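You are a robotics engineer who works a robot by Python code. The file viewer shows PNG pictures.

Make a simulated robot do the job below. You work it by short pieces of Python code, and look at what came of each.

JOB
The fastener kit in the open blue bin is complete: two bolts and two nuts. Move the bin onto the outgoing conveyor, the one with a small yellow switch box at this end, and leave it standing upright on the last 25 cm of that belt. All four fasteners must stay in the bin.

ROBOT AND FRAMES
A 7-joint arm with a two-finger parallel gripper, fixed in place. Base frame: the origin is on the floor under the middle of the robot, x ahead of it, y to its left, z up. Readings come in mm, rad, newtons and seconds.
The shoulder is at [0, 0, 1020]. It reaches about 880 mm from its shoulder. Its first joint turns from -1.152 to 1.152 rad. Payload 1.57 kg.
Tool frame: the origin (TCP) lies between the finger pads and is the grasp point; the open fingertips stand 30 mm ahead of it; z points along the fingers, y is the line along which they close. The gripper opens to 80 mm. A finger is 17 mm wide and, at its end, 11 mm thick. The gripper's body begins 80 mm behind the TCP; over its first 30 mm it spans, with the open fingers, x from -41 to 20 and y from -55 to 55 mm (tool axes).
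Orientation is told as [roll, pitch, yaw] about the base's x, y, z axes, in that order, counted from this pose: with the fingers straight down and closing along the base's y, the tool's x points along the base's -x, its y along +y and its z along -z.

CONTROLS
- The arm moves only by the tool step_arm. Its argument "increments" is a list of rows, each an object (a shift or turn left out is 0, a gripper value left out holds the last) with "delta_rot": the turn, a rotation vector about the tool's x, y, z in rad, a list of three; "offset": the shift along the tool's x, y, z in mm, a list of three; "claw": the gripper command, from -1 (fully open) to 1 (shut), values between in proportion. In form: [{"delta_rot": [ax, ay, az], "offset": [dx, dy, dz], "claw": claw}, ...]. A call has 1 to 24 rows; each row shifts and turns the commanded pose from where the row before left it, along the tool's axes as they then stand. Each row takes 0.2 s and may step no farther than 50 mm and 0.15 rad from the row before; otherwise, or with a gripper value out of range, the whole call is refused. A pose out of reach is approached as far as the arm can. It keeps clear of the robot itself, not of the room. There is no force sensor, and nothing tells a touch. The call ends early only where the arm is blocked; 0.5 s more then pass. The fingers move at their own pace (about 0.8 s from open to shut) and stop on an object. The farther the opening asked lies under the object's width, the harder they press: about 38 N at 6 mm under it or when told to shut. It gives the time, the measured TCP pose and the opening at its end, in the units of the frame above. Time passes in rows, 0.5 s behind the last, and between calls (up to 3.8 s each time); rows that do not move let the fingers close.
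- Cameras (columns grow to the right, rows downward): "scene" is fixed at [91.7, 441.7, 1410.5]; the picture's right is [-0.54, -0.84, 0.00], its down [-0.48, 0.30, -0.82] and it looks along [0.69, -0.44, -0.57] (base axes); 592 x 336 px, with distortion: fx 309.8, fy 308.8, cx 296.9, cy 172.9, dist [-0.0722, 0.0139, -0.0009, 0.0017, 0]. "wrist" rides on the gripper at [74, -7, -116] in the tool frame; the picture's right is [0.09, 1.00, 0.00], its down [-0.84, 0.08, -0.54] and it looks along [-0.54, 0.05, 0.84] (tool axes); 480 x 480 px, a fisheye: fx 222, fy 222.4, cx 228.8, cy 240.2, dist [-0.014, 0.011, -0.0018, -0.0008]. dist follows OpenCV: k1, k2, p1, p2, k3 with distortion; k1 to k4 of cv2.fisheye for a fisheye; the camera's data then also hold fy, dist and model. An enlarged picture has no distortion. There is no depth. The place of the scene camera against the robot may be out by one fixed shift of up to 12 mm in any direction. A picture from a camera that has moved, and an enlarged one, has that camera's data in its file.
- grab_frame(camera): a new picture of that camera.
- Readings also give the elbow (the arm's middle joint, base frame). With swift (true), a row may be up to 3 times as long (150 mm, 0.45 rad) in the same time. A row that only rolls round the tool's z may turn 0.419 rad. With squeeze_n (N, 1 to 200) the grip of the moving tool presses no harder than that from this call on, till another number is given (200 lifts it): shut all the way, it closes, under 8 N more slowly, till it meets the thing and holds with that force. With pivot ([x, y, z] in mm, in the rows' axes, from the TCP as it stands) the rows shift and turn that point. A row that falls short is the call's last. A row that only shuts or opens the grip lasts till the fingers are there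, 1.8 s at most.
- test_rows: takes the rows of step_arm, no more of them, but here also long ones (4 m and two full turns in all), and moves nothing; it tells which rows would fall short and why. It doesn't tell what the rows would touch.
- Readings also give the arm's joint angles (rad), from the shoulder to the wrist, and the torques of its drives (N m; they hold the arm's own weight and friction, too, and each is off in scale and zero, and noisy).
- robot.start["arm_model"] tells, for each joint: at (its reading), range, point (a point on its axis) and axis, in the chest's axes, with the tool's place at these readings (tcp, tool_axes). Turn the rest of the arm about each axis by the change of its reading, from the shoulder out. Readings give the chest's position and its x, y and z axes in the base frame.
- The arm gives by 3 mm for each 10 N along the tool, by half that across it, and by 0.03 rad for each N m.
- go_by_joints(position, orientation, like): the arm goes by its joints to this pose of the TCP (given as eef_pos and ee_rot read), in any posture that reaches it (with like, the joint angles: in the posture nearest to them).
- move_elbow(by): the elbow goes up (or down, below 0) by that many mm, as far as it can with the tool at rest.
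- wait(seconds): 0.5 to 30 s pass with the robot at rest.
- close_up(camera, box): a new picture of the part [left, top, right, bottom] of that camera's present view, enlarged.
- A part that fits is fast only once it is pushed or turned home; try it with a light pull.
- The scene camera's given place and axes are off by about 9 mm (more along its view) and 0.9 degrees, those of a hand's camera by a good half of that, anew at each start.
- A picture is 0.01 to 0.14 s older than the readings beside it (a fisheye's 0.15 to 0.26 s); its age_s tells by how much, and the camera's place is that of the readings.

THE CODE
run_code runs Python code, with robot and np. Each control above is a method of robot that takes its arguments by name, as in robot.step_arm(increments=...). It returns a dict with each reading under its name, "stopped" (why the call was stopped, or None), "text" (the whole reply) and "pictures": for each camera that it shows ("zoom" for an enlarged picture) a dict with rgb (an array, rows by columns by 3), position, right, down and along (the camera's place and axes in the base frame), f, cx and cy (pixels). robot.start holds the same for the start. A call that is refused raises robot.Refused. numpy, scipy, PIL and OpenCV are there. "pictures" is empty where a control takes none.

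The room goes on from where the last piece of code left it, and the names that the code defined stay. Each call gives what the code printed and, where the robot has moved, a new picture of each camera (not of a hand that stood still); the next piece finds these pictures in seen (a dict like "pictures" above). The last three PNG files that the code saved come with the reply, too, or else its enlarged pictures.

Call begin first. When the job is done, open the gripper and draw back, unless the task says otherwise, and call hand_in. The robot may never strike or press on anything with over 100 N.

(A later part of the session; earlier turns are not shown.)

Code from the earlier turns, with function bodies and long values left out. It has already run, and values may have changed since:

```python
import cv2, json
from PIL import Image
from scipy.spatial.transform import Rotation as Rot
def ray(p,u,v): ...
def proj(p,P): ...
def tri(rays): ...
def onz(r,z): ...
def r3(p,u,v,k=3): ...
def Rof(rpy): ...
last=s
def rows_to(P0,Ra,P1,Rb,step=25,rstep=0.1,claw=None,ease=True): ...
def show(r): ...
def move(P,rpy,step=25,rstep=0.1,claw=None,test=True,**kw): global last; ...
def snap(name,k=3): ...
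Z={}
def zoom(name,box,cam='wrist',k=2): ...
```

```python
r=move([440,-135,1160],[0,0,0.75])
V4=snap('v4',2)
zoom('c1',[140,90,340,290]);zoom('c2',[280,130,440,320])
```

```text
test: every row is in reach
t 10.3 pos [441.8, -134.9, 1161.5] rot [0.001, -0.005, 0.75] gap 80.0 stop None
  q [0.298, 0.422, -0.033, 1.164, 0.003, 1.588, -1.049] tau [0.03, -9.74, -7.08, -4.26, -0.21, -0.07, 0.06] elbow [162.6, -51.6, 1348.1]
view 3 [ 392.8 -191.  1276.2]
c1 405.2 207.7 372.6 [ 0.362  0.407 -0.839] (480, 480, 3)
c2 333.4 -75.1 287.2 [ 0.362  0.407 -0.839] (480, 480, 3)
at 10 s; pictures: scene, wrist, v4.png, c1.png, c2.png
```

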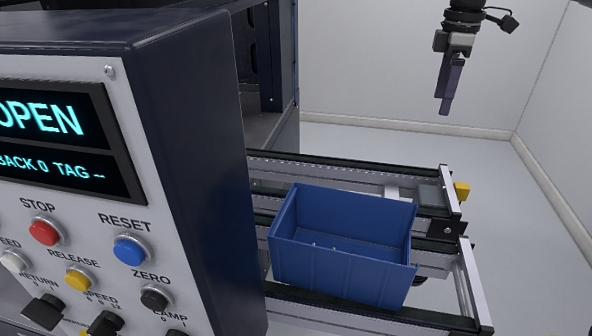

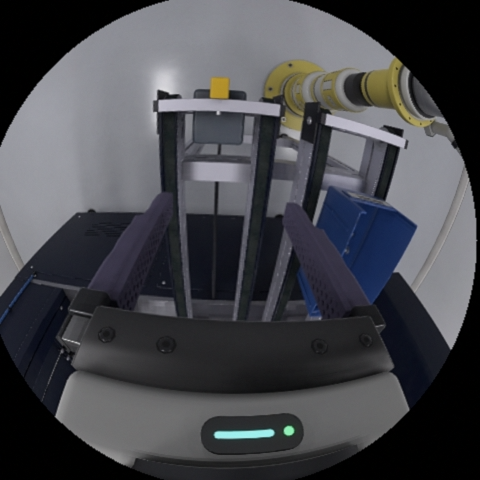

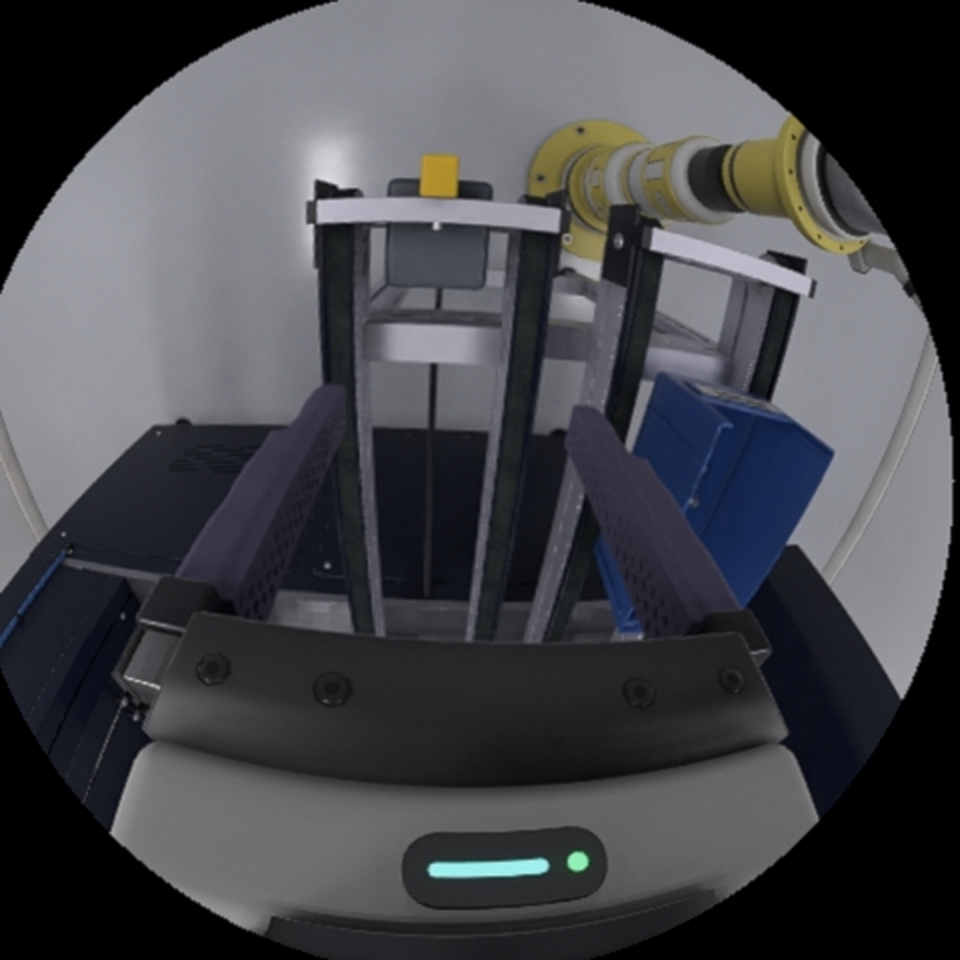

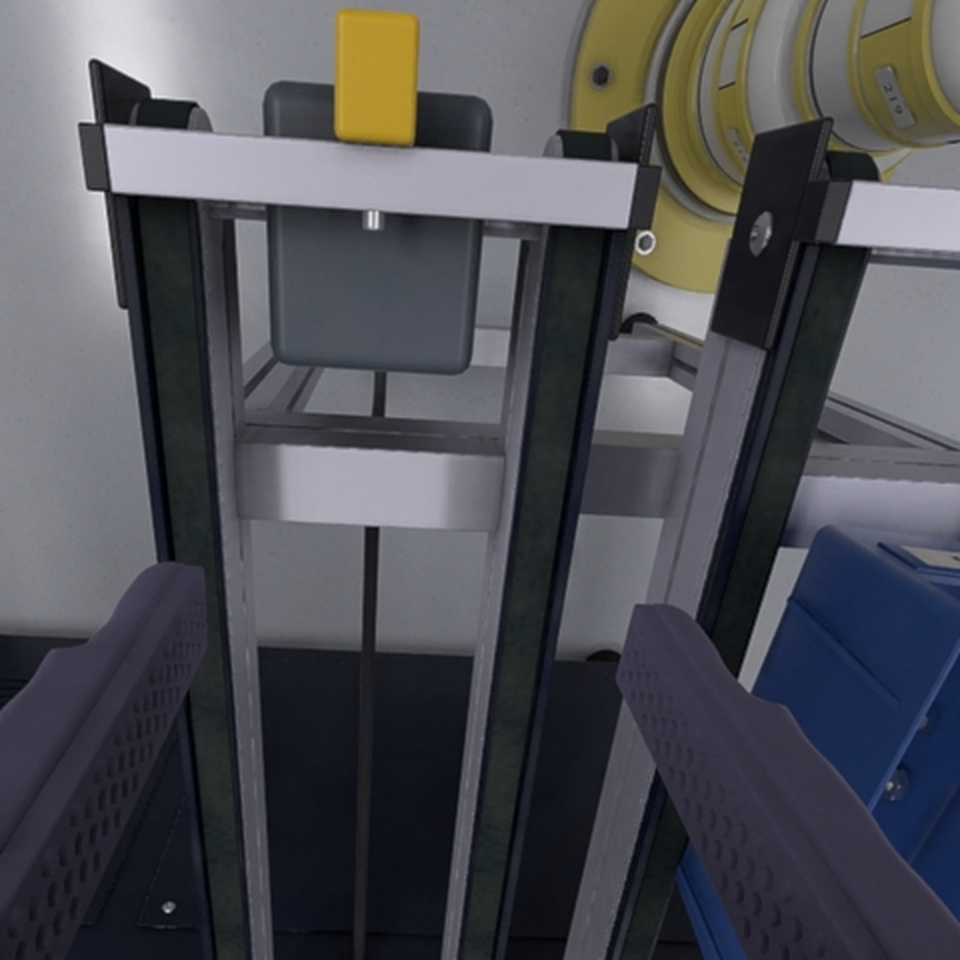

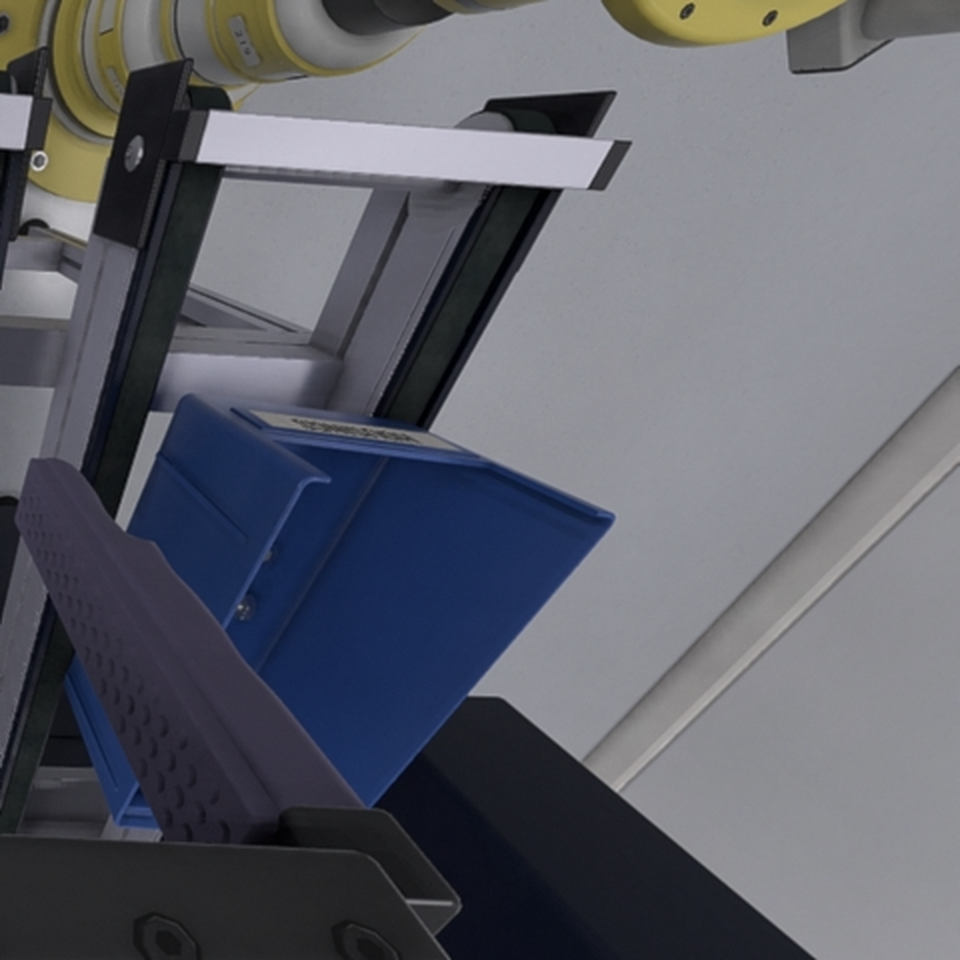

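```python
from scipy.optimize import least_squares
obs={
'OB_rf':{'c1':(102,124),'a3':(350,141),'b2':(291,351)},
'OB_rb':{'c1':(110,191),'a3':(376,213),'b2':(318,411)},
'OB_lf':{'c1':(638,164),'a3':(771,189),'b2':(695,392)},
'OB_lb':{'c1':(628,229),'a3':(779,256),'b2':(703,448)},
'IB_rf':{'c2':(208,110),'c1':(852,181),'a2':(89,178),'a3':(940,208),'b2':(855,407)},
'IB_rb':{'c2':(195,161),'c1':(835,245),'a2':(89,235),'a3':(940,274),'b2':(856,461)},
'IB_lf':{'c2':(615,141),'a2':(415,212)},
'IB_lb':{'c2':(587,189),'a2':(402,266)},
'N1':{'a1':(277,564),'b1':(430,478)},
'N2':{'a1':(353,576),'b1':(506,487),'c2':(243,608)},
'T_fl':{'a1':(683,303),'b1':(769,329),'c2':(614,517)},
'T_fr':{'a1':(217,216),'b1':(309,259),'c2':(305,478)},
'T_br':{'a1':(138,895),'b1':(284,817),'c2':(116,822)},
'F_br':{'a1':(157,789),'b1':(324,677)},
'pin':{'c1':(374,229),'a3':(596,263),'b2':(528,447)},
'beltend_rr':{'a3':(426,247),'b2':(371,431)},
'beltend_ll':{'a3':(747,281),'b2':(679,459)},
'plate_in':{'c1':(766,348),'c2':(138,250)},
'mfoot':{'a3':(517,852),'b2':(499,884)},
'panel':{'a1':(697,812),'b1':(862,693),'c2':(499,698)},
}
def adj(p,x):
    q=dict(p)
    if p.get('cam','wrist')!='wrist': return q
    R=p['R']; D=R@Rot.from_rotvec(x[3:6]).as_matrix()@R.T
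    q['position']=p['position']+R@x[:3]
    for k in ('right','down','along'): q[k]=D@p[k]
    return q
def px(uv,k=2): return (np.array(uv,float)+.5)/k-.5
def BA(obs,sig=0.7):
    names=list(obs); X0=[tri([ray(Z[v],*px(uv)) for v,uv in obs[n].items()])[0] for n in names]
    def f(x):
        C={v:adj(Z[v],x[:6]) for v in Z}
        r=[x[:3]/3,x[3:6]/0.006]
        for i,n in enumerate(names):
            for v,uv in obs[n].items(): r.append((proj(C[v],x[6+3*i:9+3*i])[0]-px(uv))/sig)
        return np.concatenate(r)
    o=least_squares(f,np.r_[np.zeros(6),np.ravel(X0)],loss='soft_l1',x_scale='jac')
    x=o.x; print('mount',x[:3],x[3:6]*1000,'rms',np.sqrt(np.mean(o.fun**2))*sig)
    P={}
    for i,n in enumerate(names):
        P[n]=x[6+3*i:9+3*i]
        print(n,P[n].round(1),X0[i].round(1),[round(float(np.linalg.norm(proj(adj(Z[v],x[:6]),P[n])[0]-px(uv))),1) for v,uv in obs[n].items()])
    return x[:6],P
mx,P=BA(obs)
```

```text
mount [-0.  0. -0.] [ 0.004  0.019 -0.047] rms 2.8302769442224416
OB_rf [ 457.  -285.9  916.1] [ 457.  -285.9  916.1] [0.5, 5.2, 4.6]
OB_rb [ 470.8 -271.8  917.1] [ 470.8 -271.8  917.1] [0.7, 4.7, 4.1]
OB_lf [ 320.7 -149.6  911.3] [ 320.7 -149.6  911.4] [0.2, 3.5, 3.1]
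OB_lb [ 334.8 -135.2  913. ] [ 334.8 -135.2  913.1] [0.0, 3.3, 3.0]
IB_rf [262.7 -91.7 907.5] [262.7 -91.8 907.5] [0.9, 0.8, 1.4, 1.5, 4.2]
IB_rb [277.  -77.5 909. ] [277.  -77.6 909. ] [0.3, 1.1, 1.8, 1.7, 4.1]
IB_lf [124.9  47.2 904.3] [124.9  47.2 904.3] [0.9, 0.9]
IB_lb [137.6  61.9 902.8] [137.6  61.9 902.8] [1.2, 1.1]
N1 [368.  133.7 894.5] [368.  133.7 894.5] [1.3, 1.3]
N2 [345.2 156.5 920.8] [351.3 156.8 930.8] [4.2, 7.4, 23.5]
T_fl [ 229.6  143.4 1010.4] [ 229.6  143.4 1010.4] [1.3, 2.0, 1.2]
T_fr [ 328.2   28.3 1014.8] [ 328.2   28.3 1014.8] [4.0, 3.7, 0.4]
T_br [ 507.3  183.  1014.6] [ 507.3  182.9 1014.6] [2.5, 2.7, 2.2]
F_br [499.3 183.1 896.4] [499.3 183.1 896.4] [1.1, 1.1]
pin [ 406.2 -199.4  909.3] [ 406.2 -199.4  909.5] [0.6, 4.4, 4.7]
beltend_rr [ 469.2 -270.8  894.4] [ 469.2 -270.8  894.5] [3.1, 3.1]
beltend_ll [ 351.9 -154.8  888. ] [ 351.8 -154.9  888.1] [2.4, 2.3]
plate_in [ 392.8 -191.  1276.2] [ 392.8 -191.  1276.2] [0.8, 0.9]
mfoot [1516.3 -459.   137.7] [1516.3 -459.   137.7] [0.1, 0.1]
panel [252.4 433.2 882.7] [252.4 433.2 882.7] [1.5, 0.6, 1.1]
at 10 s; pictures: none, as the robot has not moved
```

```python
obs.pop('plate_in'); obs['N2'].pop('c2'); obs['N1']['c2']=(243,608)
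mx,P=BA(obs)
```

```text
mount [-0.216 -0.253  2.21 ] [-24.72   40.551  -7.774] rms 1.9614440235584376
OB_rf [ 442.  -289.1  911.4] [ 457.  -285.9  916.1] [1.5, 0.8, 0.9]
OB_rb [ 455.8 -274.8  911.6] [ 470.8 -271.8  917.1] [1.7, 0.7, 1.0]
OB_lf [ 304.2 -153.5  911.9] [ 320.7 -149.6  911.4] [1.0, 0.5, 1.1]
OB_lb [ 318.  -139.   912.3] [ 334.8 -135.2  913.1] [0.6, 0.3, 2.0]
IB_rf [245.9 -96.3 911.5] [262.7 -91.8 907.5] [0.4, 0.2, 0.5, 0.6, 1.3]
IB_rb [259.8 -81.9 911.5] [277.  -77.6 909. ] [0.5, 0.6, 0.6, 0.6, 2.4]
IB_lf [108.   40.3 914.7] [124.9  47.2 904.3] [0.7, 1.6]
IB_lb [120.9  54.7 912.8] [137.6  61.9 902.8] [0.8, 2.0]
N1 [351.9 123.  952.8] [366.6 122.1 963.6] [1.5, 15.1, 7.0]
N2 [321.8 161.9 887.8] [341.2 165.9 890.8] [1.6, 1.7]
T_fl [ 216.4  139.  1013.7] [ 229.6  143.4 1010.4] [3.3, 1.9, 0.1]
T_fr [ 314.5   26.2 1012.7] [ 328.2   28.3 1014.8] [0.8, 5.2, 0.6]
T_br [ 492.4  181.6 1003.9] [ 507.3  182.9 1014.6] [3.1, 3.3, 2.3]
F_br [481.6 181.9 881. ] [499.3 183.1 896.4] [1.1, 1.1]
pin [ 390.  -202.8  905.9] [ 406.2 -199.4  909.5] [0.2, 1.0, 2.4]
beltend_rr [ 452.4 -270.8  893.3] [ 469.2 -270.8  894.5] [0.1, 0.1]
beltend_ll [ 335.  -156.2  892.4] [ 351.8 -154.9  888.1] [0.5, 0.5]
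mfoot [1471.  -463.7   81.1] [1516.3 -459.   137.7] [0.3, 0.3]
panel [230.9 427.4 881.9] [252.4 433.2 882.7] [2.9, 1.4, 0.2]
at 10 s; pictures: none, as the robot has not moved
```

```python
obs['N1'].pop('c2')
def adj2(p,xm,xv):
    q=adj(p,xm); D=Rot.from_rotvec(xv[3:]).as_matrix()
    q['position']=p['tcp']+D@(q['position']-p['tcp'])+xv[:3]
    for k in ('right','down','along'): q[k]=D@q[k]
    return q
def BA(obs,sig=0.6,extra=None,sp=0.8,sr=0.003):
    names=list(obs); X0=[tri([ray(Z[v],*px(uv)) for v,uv in obs[n].items()])[0] for n in names]
    G=sorted({v[0] for n in names for v in obs[n]}); ng=len(G); o0=6+6*ng
    def cams(x): return {v:adj2(Z[v],x[:6],x[6+6*G.index(v[0]):12+6*G.index(v[0])]) for v in Z if v[0] in G}
    def f(x):
        C=cams(x)
        r=[x[:3]/3,x[3:6]/0.006,(x[6:o0].reshape(-1,6)/np.array([sp]*3+[sr]*3)).ravel()]
        for i,n in enumerate(names):
            for v,uv in obs[n].items():
                e=(proj(C[v],x[o0+3*i:o0+3+3*i])[0]-px(uv))/sig
                r.append(e/(1+(e@e)/4)**0.25)
        if extra: r.append(extra({n:x[o0+3*i:o0+3+3*i] for i,n in enumerate(names)}))
        return np.concatenate(r)
    o=least_squares(f,np.r_[np.zeros(o0),np.ravel(X0)],x_scale='jac')
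    x=o.x; print('mount',x[:3],x[3:6]*1000,'cost',o.cost)
    for i,g in enumerate(G): print(g,x[6+6*i:9+6*i],x[9+6*i:12+6*i]*1000)
    P={};C=cams(x)
    for i,n in enumerate(names):
        P[n]=x[o0+3*i:o0+3+3*i]
        print(n,P[n].round(1),X0[i].round(1),[round(float(np.linalg.norm(proj(C[v],P[n])[0]-px(uv))),1) for v,uv in obs[n].items()])
    return x[:6],P,C
mx,P,C=BA(obs)
for n,p in Z.items():
    print(n,p['R'].T@(p['position']-p['tcp']),p['R'].T@p['along'],p['R'].T@p['right'])
```

```text
mount [-0.023 -0.042  0.249] [-6.618 -0.707 -1.508] cost 21.501705986548224
a [-0.173 -1.525  0.074] [-1.657  1.032 -0.276]
b [-0.266  1.58  -0.685] [ 0.697 -1.77  -0.725]
c [ 0.439 -0.055  0.611] [2.282 1.731 1.401]
OB_rf [ 455.8 -283.7  913.8] [ 457.  -285.9  916.1] [0.0, 0.1, 0.1]
OB_rb [ 469.6 -269.6  914.8] [ 470.8 -271.8  917.1] [0.1, 0.1, 0.3]
OB_lf [ 319.1 -147.1  911.2] [ 320.7 -149.6  911.4] [0.3, 0.6, 0.4]
OB_lb [ 333.2 -132.8  912.9] [ 334.8 -135.2  913.1] [0.2, 0.2, 0.5]
IB_rf [261.6 -89.7 909.8] [262.7 -91.8 907.5] [0.5, 0.2, 0.0, 0.2, 0.5]
IB_rb [275.8 -75.5 911.2] [277.  -77.6 909. ] [0.5, 0.6, 0.4, 0.3, 0.5]
IB_lf [125.1  47.3 910.1] [124.9  47.2 904.3] [0.1, 0.1]
IB_lb [138.   61.6 909. ] [137.6  61.9 902.8] [0.2, 0.3]
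N1 [365.6 134.1 902.2] [368.  133.7 894.5] [0.1, 0.1]
N2 [339.2 165.4 899.4] [341.2 165.9 890.8] [0.0, 0.0]
T_fl [ 229.6  143.  1015.6] [ 229.6  143.4 1010.4] [0.5, 0.4, 0.1]
T_fr [ 326.9   30.  1017. ] [ 328.2   28.3 1014.8] [0.6, 0.9, 0.6]
T_br [ 504.8  183.3 1017.7] [ 507.3  182.9 1014.6] [0.8, 0.9, 1.7]
F_br [494.9 183.2 902.2] [499.3 183.1 896.4] [0.1, 0.1]
pin [ 405.  -196.9  908.4] [ 406.2 -199.4  909.5] [0.4, 0.9, 1.4]
beltend_rr [ 465.9 -264.   897.8] [ 469.2 -270.8  894.5] [0.4, 0.5]
beltend_ll [ 350.1 -149.2  893.6] [ 351.8 -154.9  888.1] [0.4, 0.4]
mfoot [1455.6 -427.6  186.5] [1516.3 -459.   137.7] [0.4, 0.4]
panel [251.9 425.7 894.3] [252.4 433.2 882.7] [0.5, 0.1, 0.6]
a1 [  72.289   -6.39  -115.597] [-0.54   0.051  0.84 ] [ 0.092  0.996 -0.001]
a2 [  72.289   -6.39  -115.597] [-0.54   0.051  0.84 ] [ 0.092  0.996 -0.001]
a3 [  72.289   -6.39  -115.597] [-0.54   0.051  0.84 ] [ 0.092  0.996 -0.001]
b1 [  71.763   -6.8   -115.743] [-0.54  0.05  0.84] [0.093 0.996 0.   ]
b2 [  71.763   -6.8   -115.743] [-0.54  0.05  0.84] [0.093 0.996 0.   ]
c1 [  73.518   -7.532 -115.077] [-0.538  0.05   0.841] [ 0.092  0.996 -0.   ]
c2 [  73.518   -7.532 -115.077] [-0.538  0.05   0.841] [ 0.092  0.996 -0.   ]
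at 10 s; pictures: none, as the robot has not moved
```

```python
U=np.array([1,1,0])/2**.5; Vv=np.array([-1,1,0])/2**.5
def uv2b(u,v,z): return u*U+v*Vv+np.array([0,0,z])
def b2uv(P): P=np.array(P); return np.array([P@U,P@Vv,P[2]])
def ortho(p,z,ur,vr,sc=3,name=None,grid=20):
    us=np.arange(ur[0],ur[1],1/sc); vs=np.arange(vr[0],vr[1],1/sc)
    VV,UU=np.meshgrid(vs,us)
    Pp=UU.reshape(-1,1)*U+VV.reshape(-1,1)*Vv+np.array([0,0,z])
    q=proj(p,Pp).astype(np.float32).reshape(len(us),len(vs),2)
    im=cv2.remap(np.ascontiguousarray(p['rgb']),q[...,0],q[...,1],cv2.INTER_CUBIC)
    im=(255*(im/255.)**0.6).astype(np.uint8)
    for v in range(int(np.ceil(vr[0]/grid)*grid),vr[1],grid):
        x=int((v-vr[0])*sc); cv2.line(im,(x,0),(x,14),(255,0,0),1); cv2.putText(im,str(v),(x-16,28),0,0.38,(255,0,0),1)
        for u in range(int(np.ceil(ur[0]/grid)*grid),ur[1],grid): cv2.circle(im,(x,int((u-ur[0])*sc)),1,(255,0,0),-1)
    for u in range(int(np.ceil(ur[0]/grid)*grid),ur[1],grid):
        y=int((u-ur[0])*sc); cv2.line(im,(0,y),(14,y),(255,0,0),1); cv2.putText(im,str(u),(16,y+4),0,0.4,(255,0,0),1)
    if name: Image.fromarray(im).save(name+'.png')
    return im
for n in P: print(n,b2uv(P[n]).round(1))
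ortho(C['c1'],893,(60,440),(-560,-240),3,'o1')
ortho(C['b1'],895,(140,520),(-300,20),3,'o2')
ortho(C['b1'],1017,(200,520),(-300,20),3,'o3');
```

```text
OB_rf [ 121.7 -523.   913.8]
OB_rb [ 141.4 -522.7  914.8]
OB_lf [ 121.6 -329.7  911.2]
OB_lb [ 141.7 -329.5  912.9]
IB_rf [ 121.6 -248.4  909.8]
IB_rb [ 141.6 -248.4  911.2]
IB_lf [121.9 -55.  910.1]
IB_lb [141.2 -54.  909. ]
N1 [ 353.3 -163.7  902.2]
N2 [ 356.8 -122.9  899.4]
T_fl [ 263.5  -61.2 1015.6]
T_fr [ 252.4 -210.  1017. ]
T_br [ 486.6 -227.3 1017.7]
F_br [ 479.5 -220.4  902.2]
pin [ 147.2 -425.6  908.4]
beltend_rr [ 142.8 -516.1  897.8]
beltend_ll [ 142.  -353.1  893.6]
mfoot [  726.9 -1331.6   186.5]
panel [479.2 122.9 894.3]
at 10 s; pictures: o1.png, o2.png, o3.png
```

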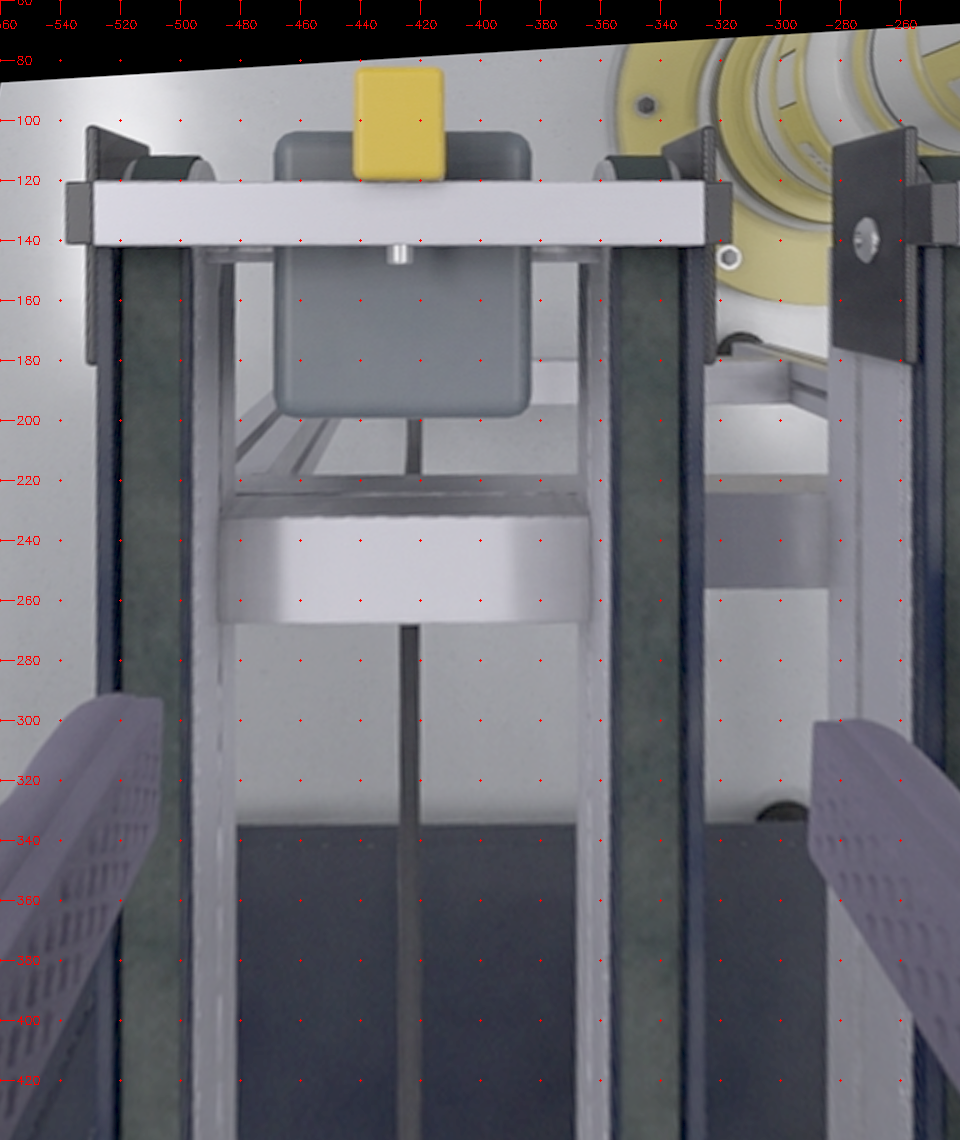

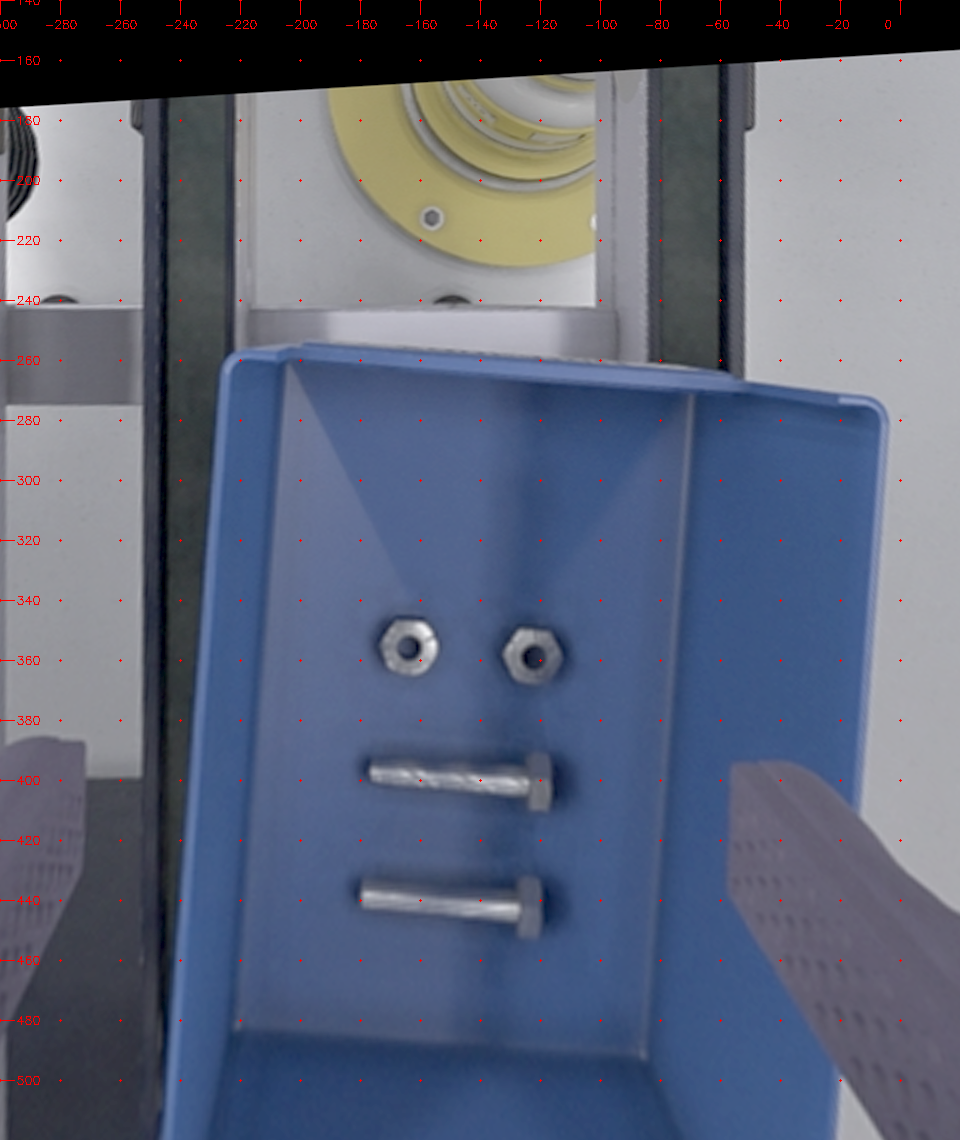

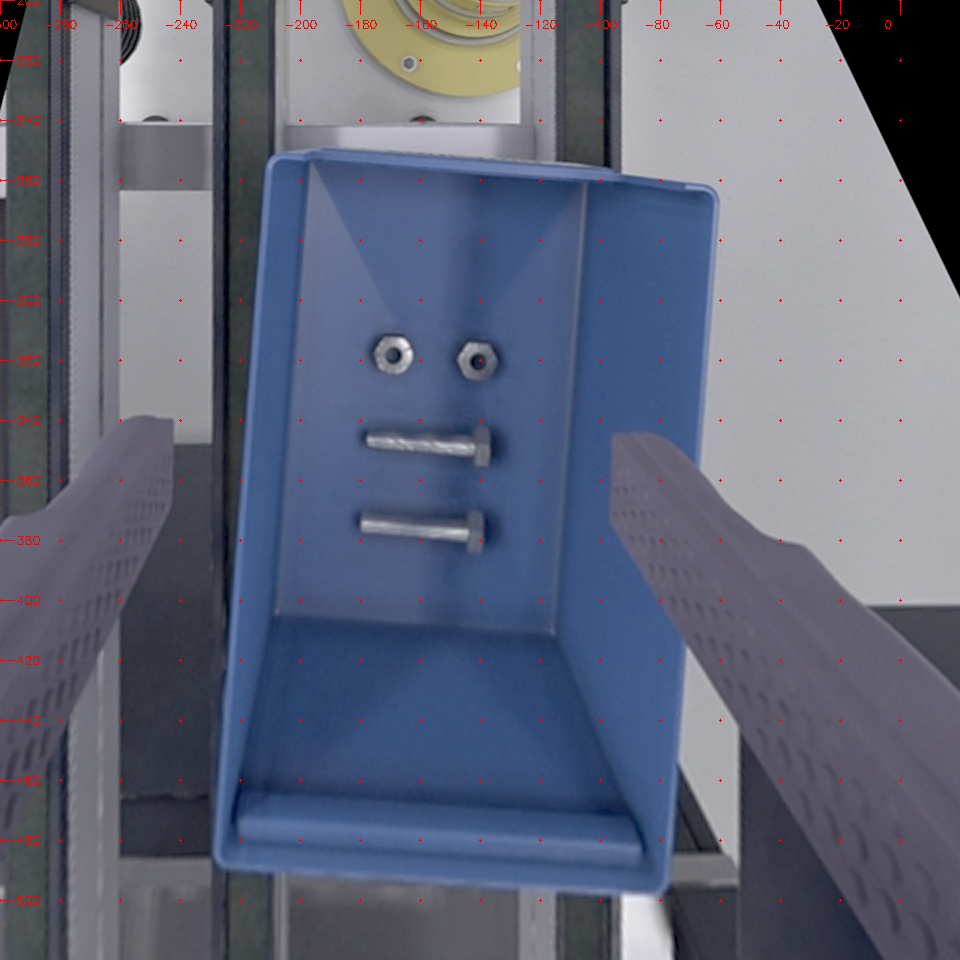

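```python
zoom('c3',[150,95,200,145]);zoom('c4',[245,95,295,145]);zoom('s1',[330,260,420,320],cam='scene')
```

```text
c3 1360.2 635.3 1105.7 [ 0.362  0.407 -0.839] (480, 480, 3)
c4 1407.2 -72.3 1124.8 [ 0.362  0.407 -0.839] (480, 480, 3)
s1 1626.9 -123.1 -462.0 [ 0.695 -0.442 -0.568] (335, 592, 3)
at 10 s; pictures: c3.png, c4.png, s1.png
```

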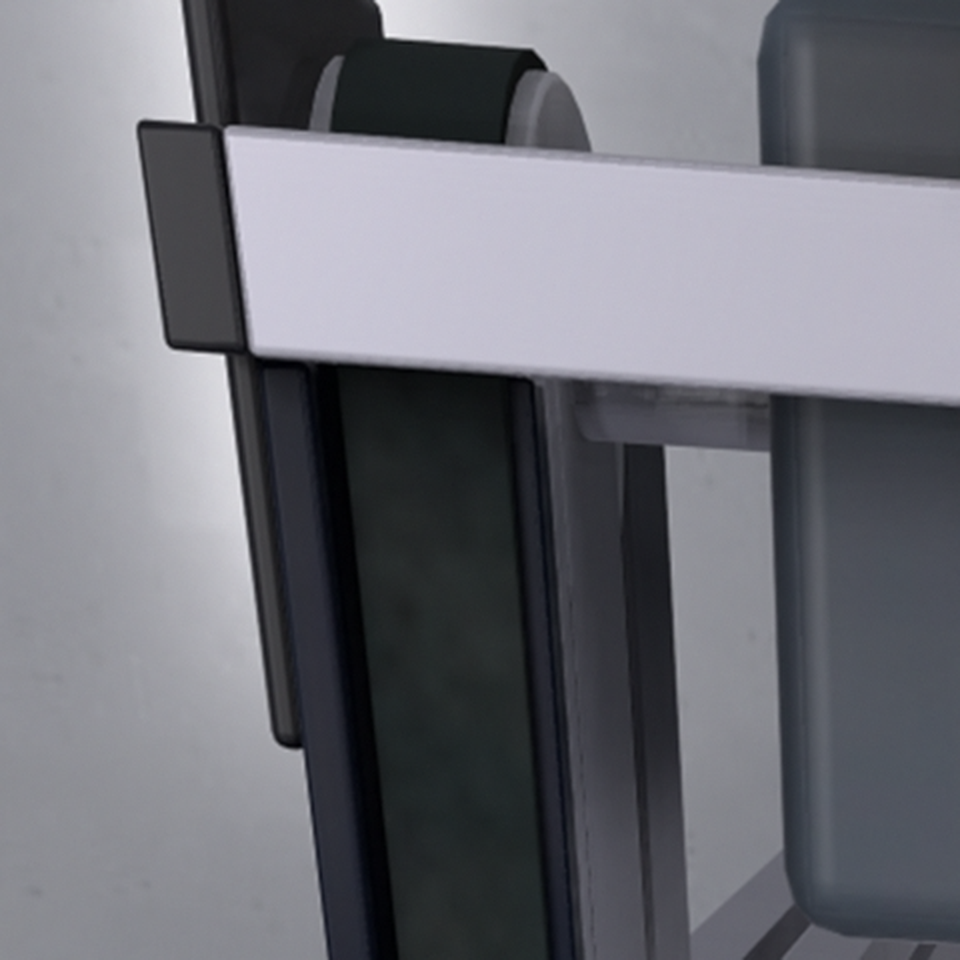

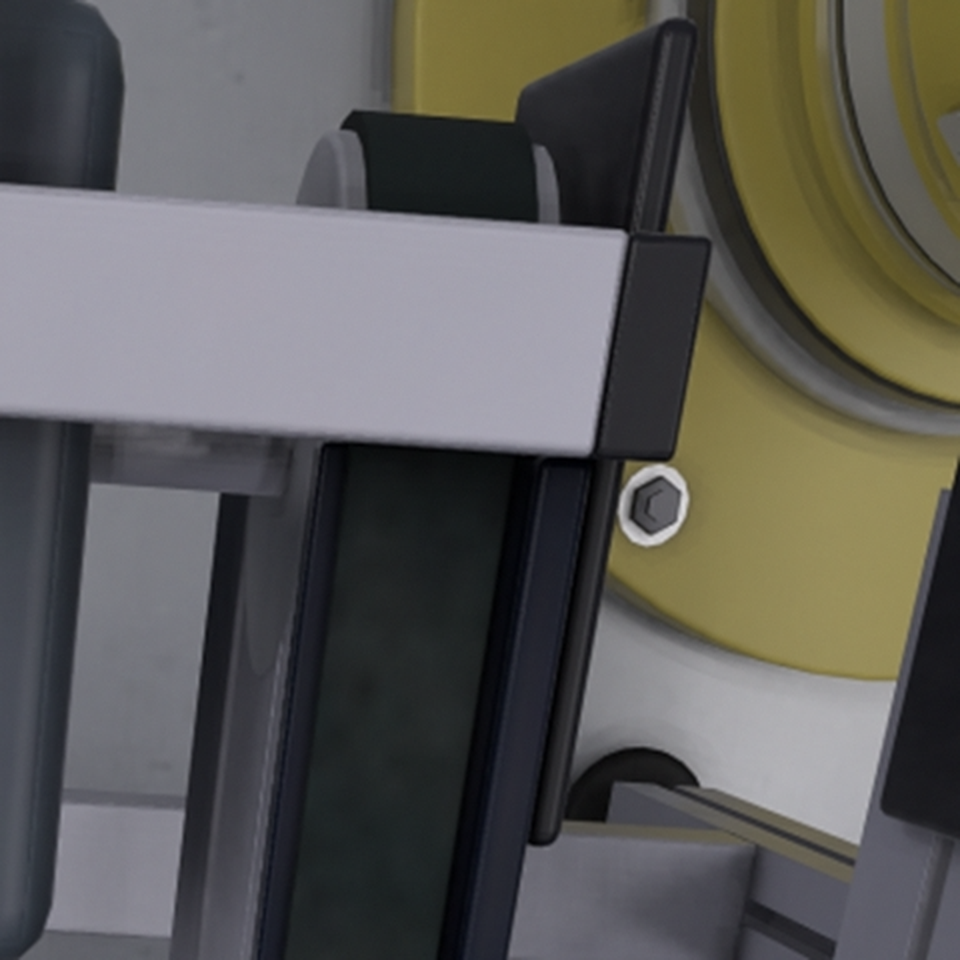

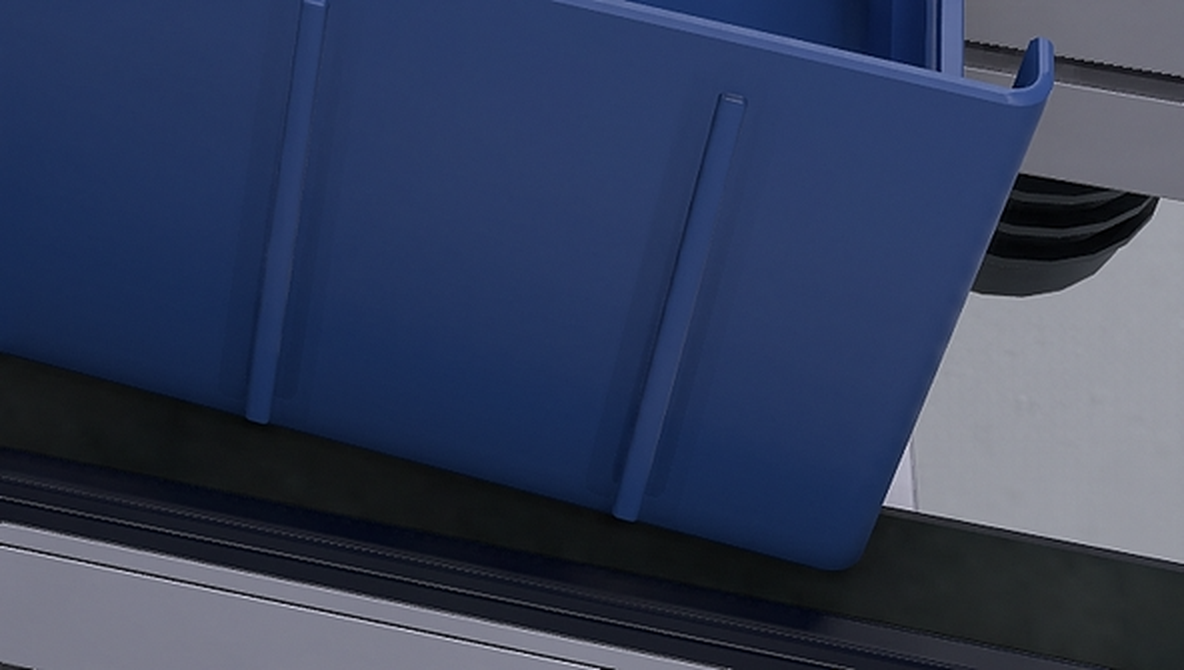

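```python
r=move(uv2b(430,-340,1090),[0,0,np.pi/4],claw=0.9)
V5=snap('v5',2)
zoom('d1',[270,80,420,300]);zoom('d2',[100,20,260,200])
```

```text
test: every row is in reach
t 13.6 pos [543.7, 62.5, 1088.0] rot [-0.002, 0.003, 0.784] gap 4.0 stop None
  q [-0.117, 0.702, -0.023, 0.915, -0.005, 1.552, -0.667] tau [0.1, -12.09, -8.2, -4.4, -0.1, -0.1, 0.02] elbow [258.9, 30.2, 1286.0]
view 4 [ 498.4    8.6 1203.2]
d1 190.0 72.3 407.4 [ 0.345  0.411 -0.844] (480, 480, 3)
d2 202.9 434.9 434.9 [ 0.345  0.411 -0.844] (480, 480, 3)
at 14 s; pictures: scene, wrist, v5.png, d1.png, d2.png
```

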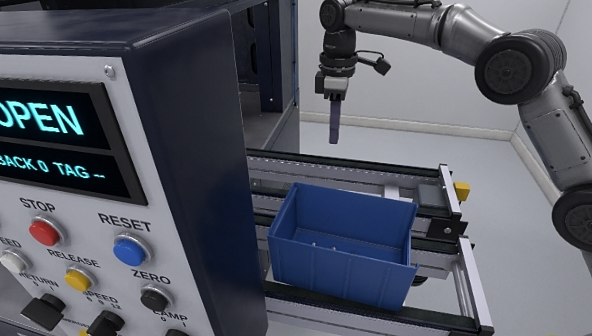

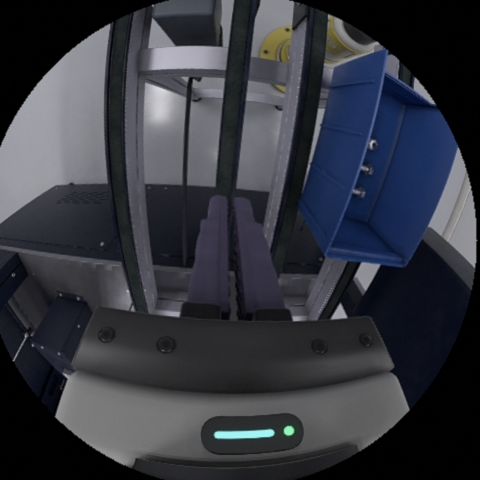

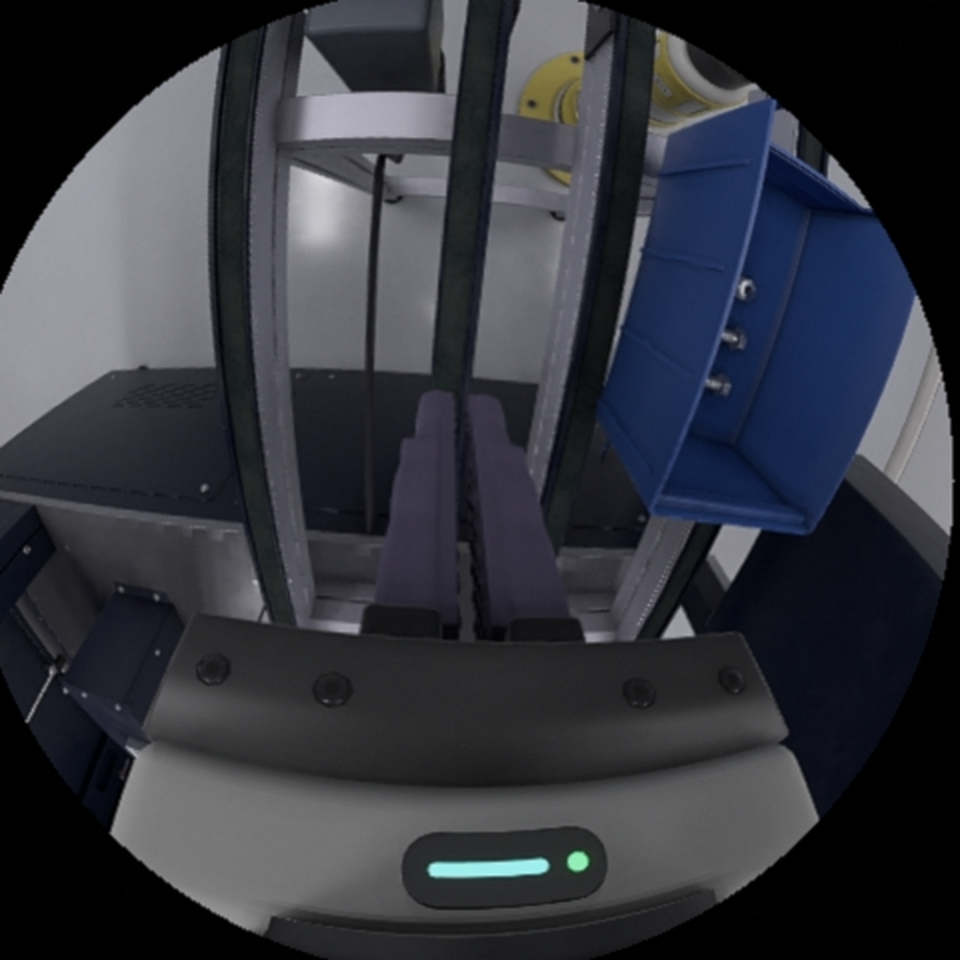

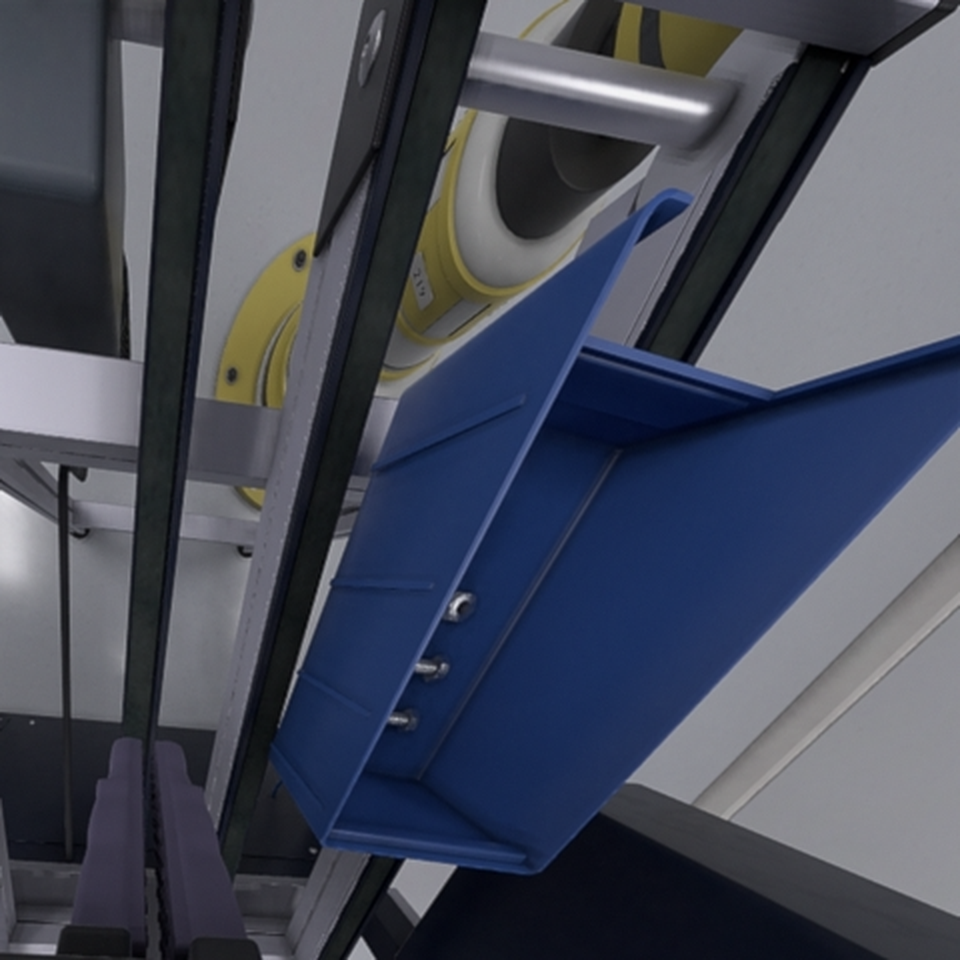

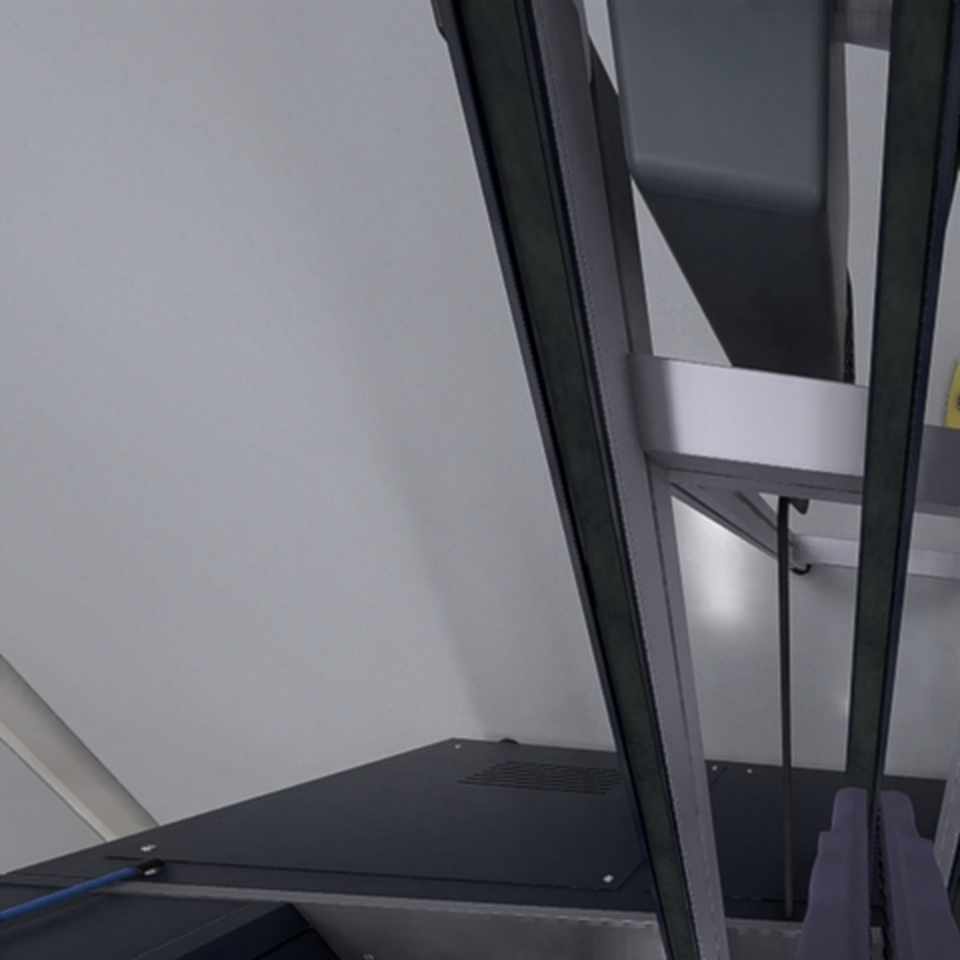

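```python
zoom('d3',[275,160,335,230]);zoom('d4',[280,60,380,215])
def cam(n): return adj(Z[n],mx)
ortho(cam('d4'),893,(240,500),(-270,-170),4,'o4',grid=10);
```

```text
d3 1309.8 -257.5 540.8 [ 0.345  0.411 -0.844] (480, 480, 3)
d4 379.6 -25.2 523.9 [ 0.345  0.411 -0.844] (480, 480, 3)
at 14 s; pictures: d3.png, d4.png, o4.png
```

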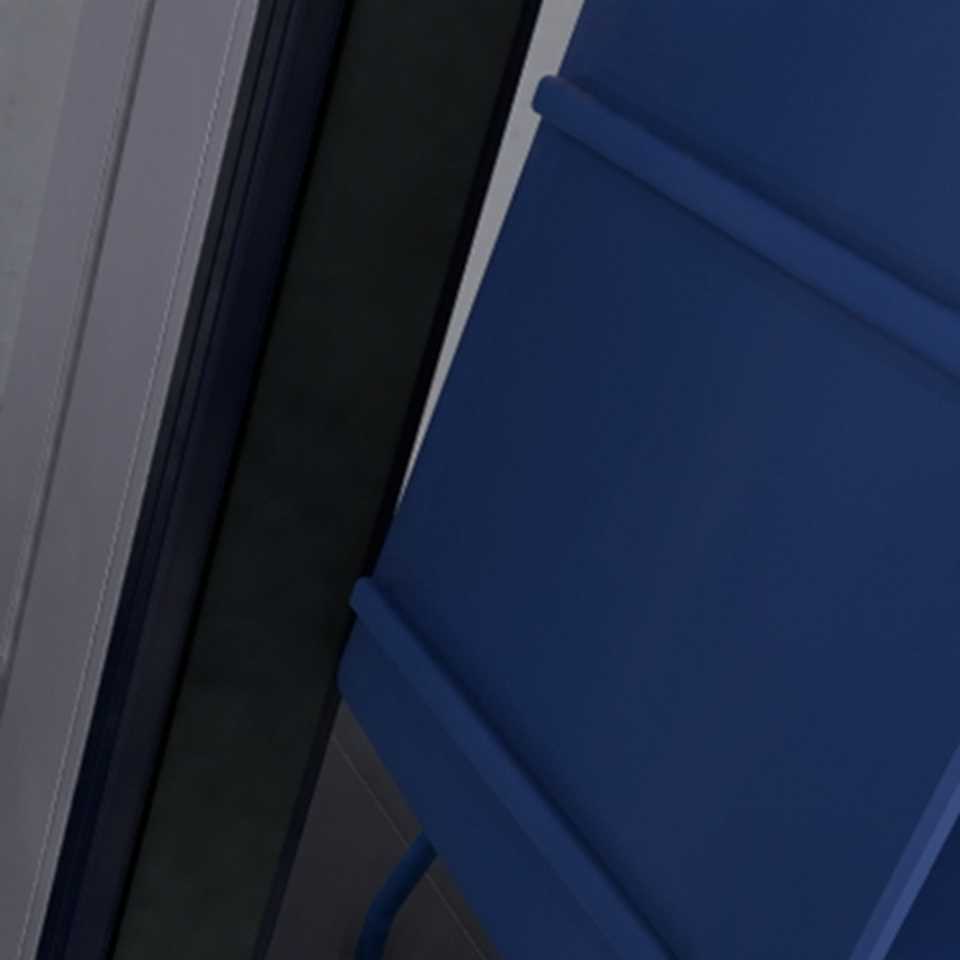

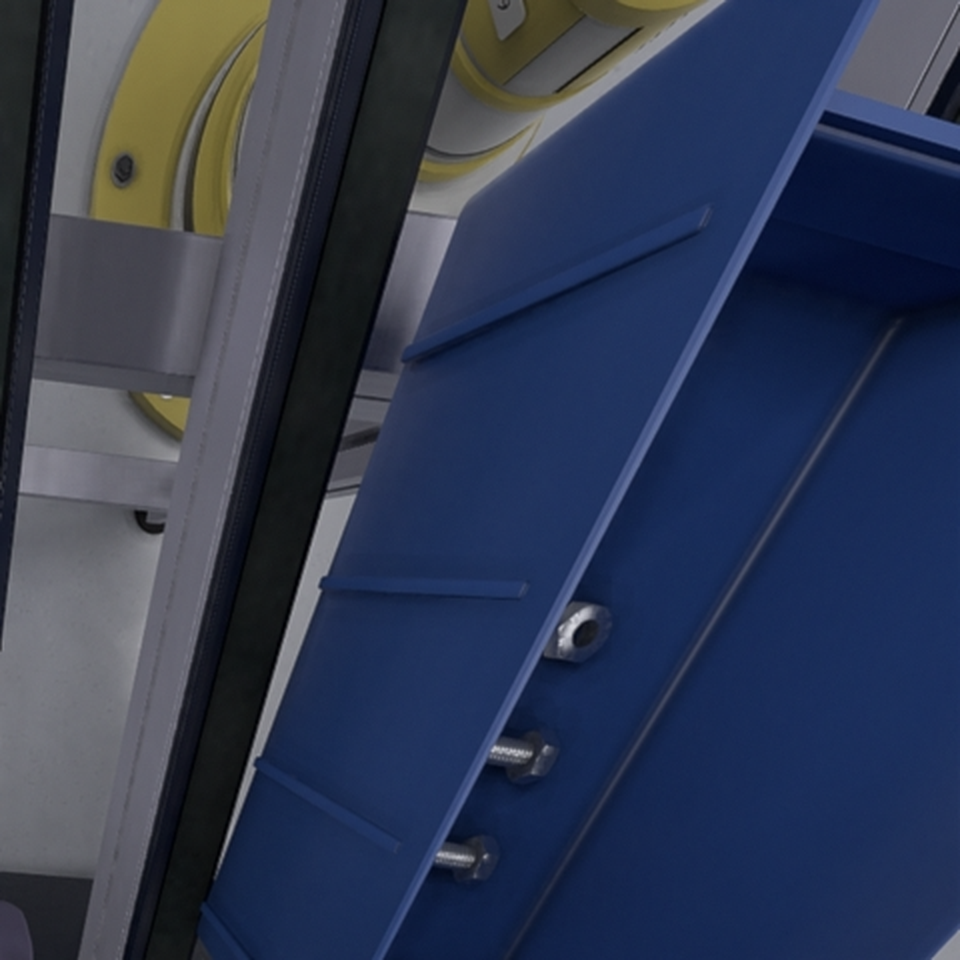

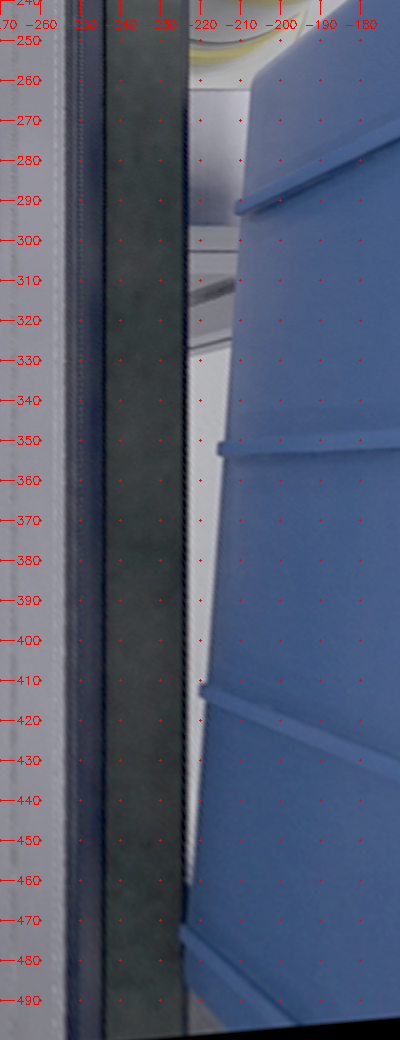

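```python
YB=np.pi/4-np.radians(4.25)
r=move(uv2b(380,-218,1080),[0,0,YB],claw=0.0)
zoom('e1',[170,130,300,260]);zoom('e2',[170,30,440,300])
print(b2uv(last['eef_pos']))
```

```text
test: every row is in reach
t 15.9 pos [423.0, 114.0, 1078.2] rot [0.001, -0.005, 0.715] gap 39.8 stop None
  q [-0.264, 0.276, 0.134, 1.454, 0.002, 1.274, -0.452] tau [0.48, -8.8, -6.9, -4.26, -0.04, -0.06, -0.03] elbow [145.5, 41.2, 1355.1]
e1 722.9 215.4 410.6 [ 0.379  0.392 -0.838] (480, 480, 3)
e2 187.3 78.2 401.5 [ 0.379  0.392 -0.838] (480, 480, 3)
[ 379.716 -218.496 1078.2  ]
at 16 s; pictures: scene, wrist, e1.png, e2.png
```

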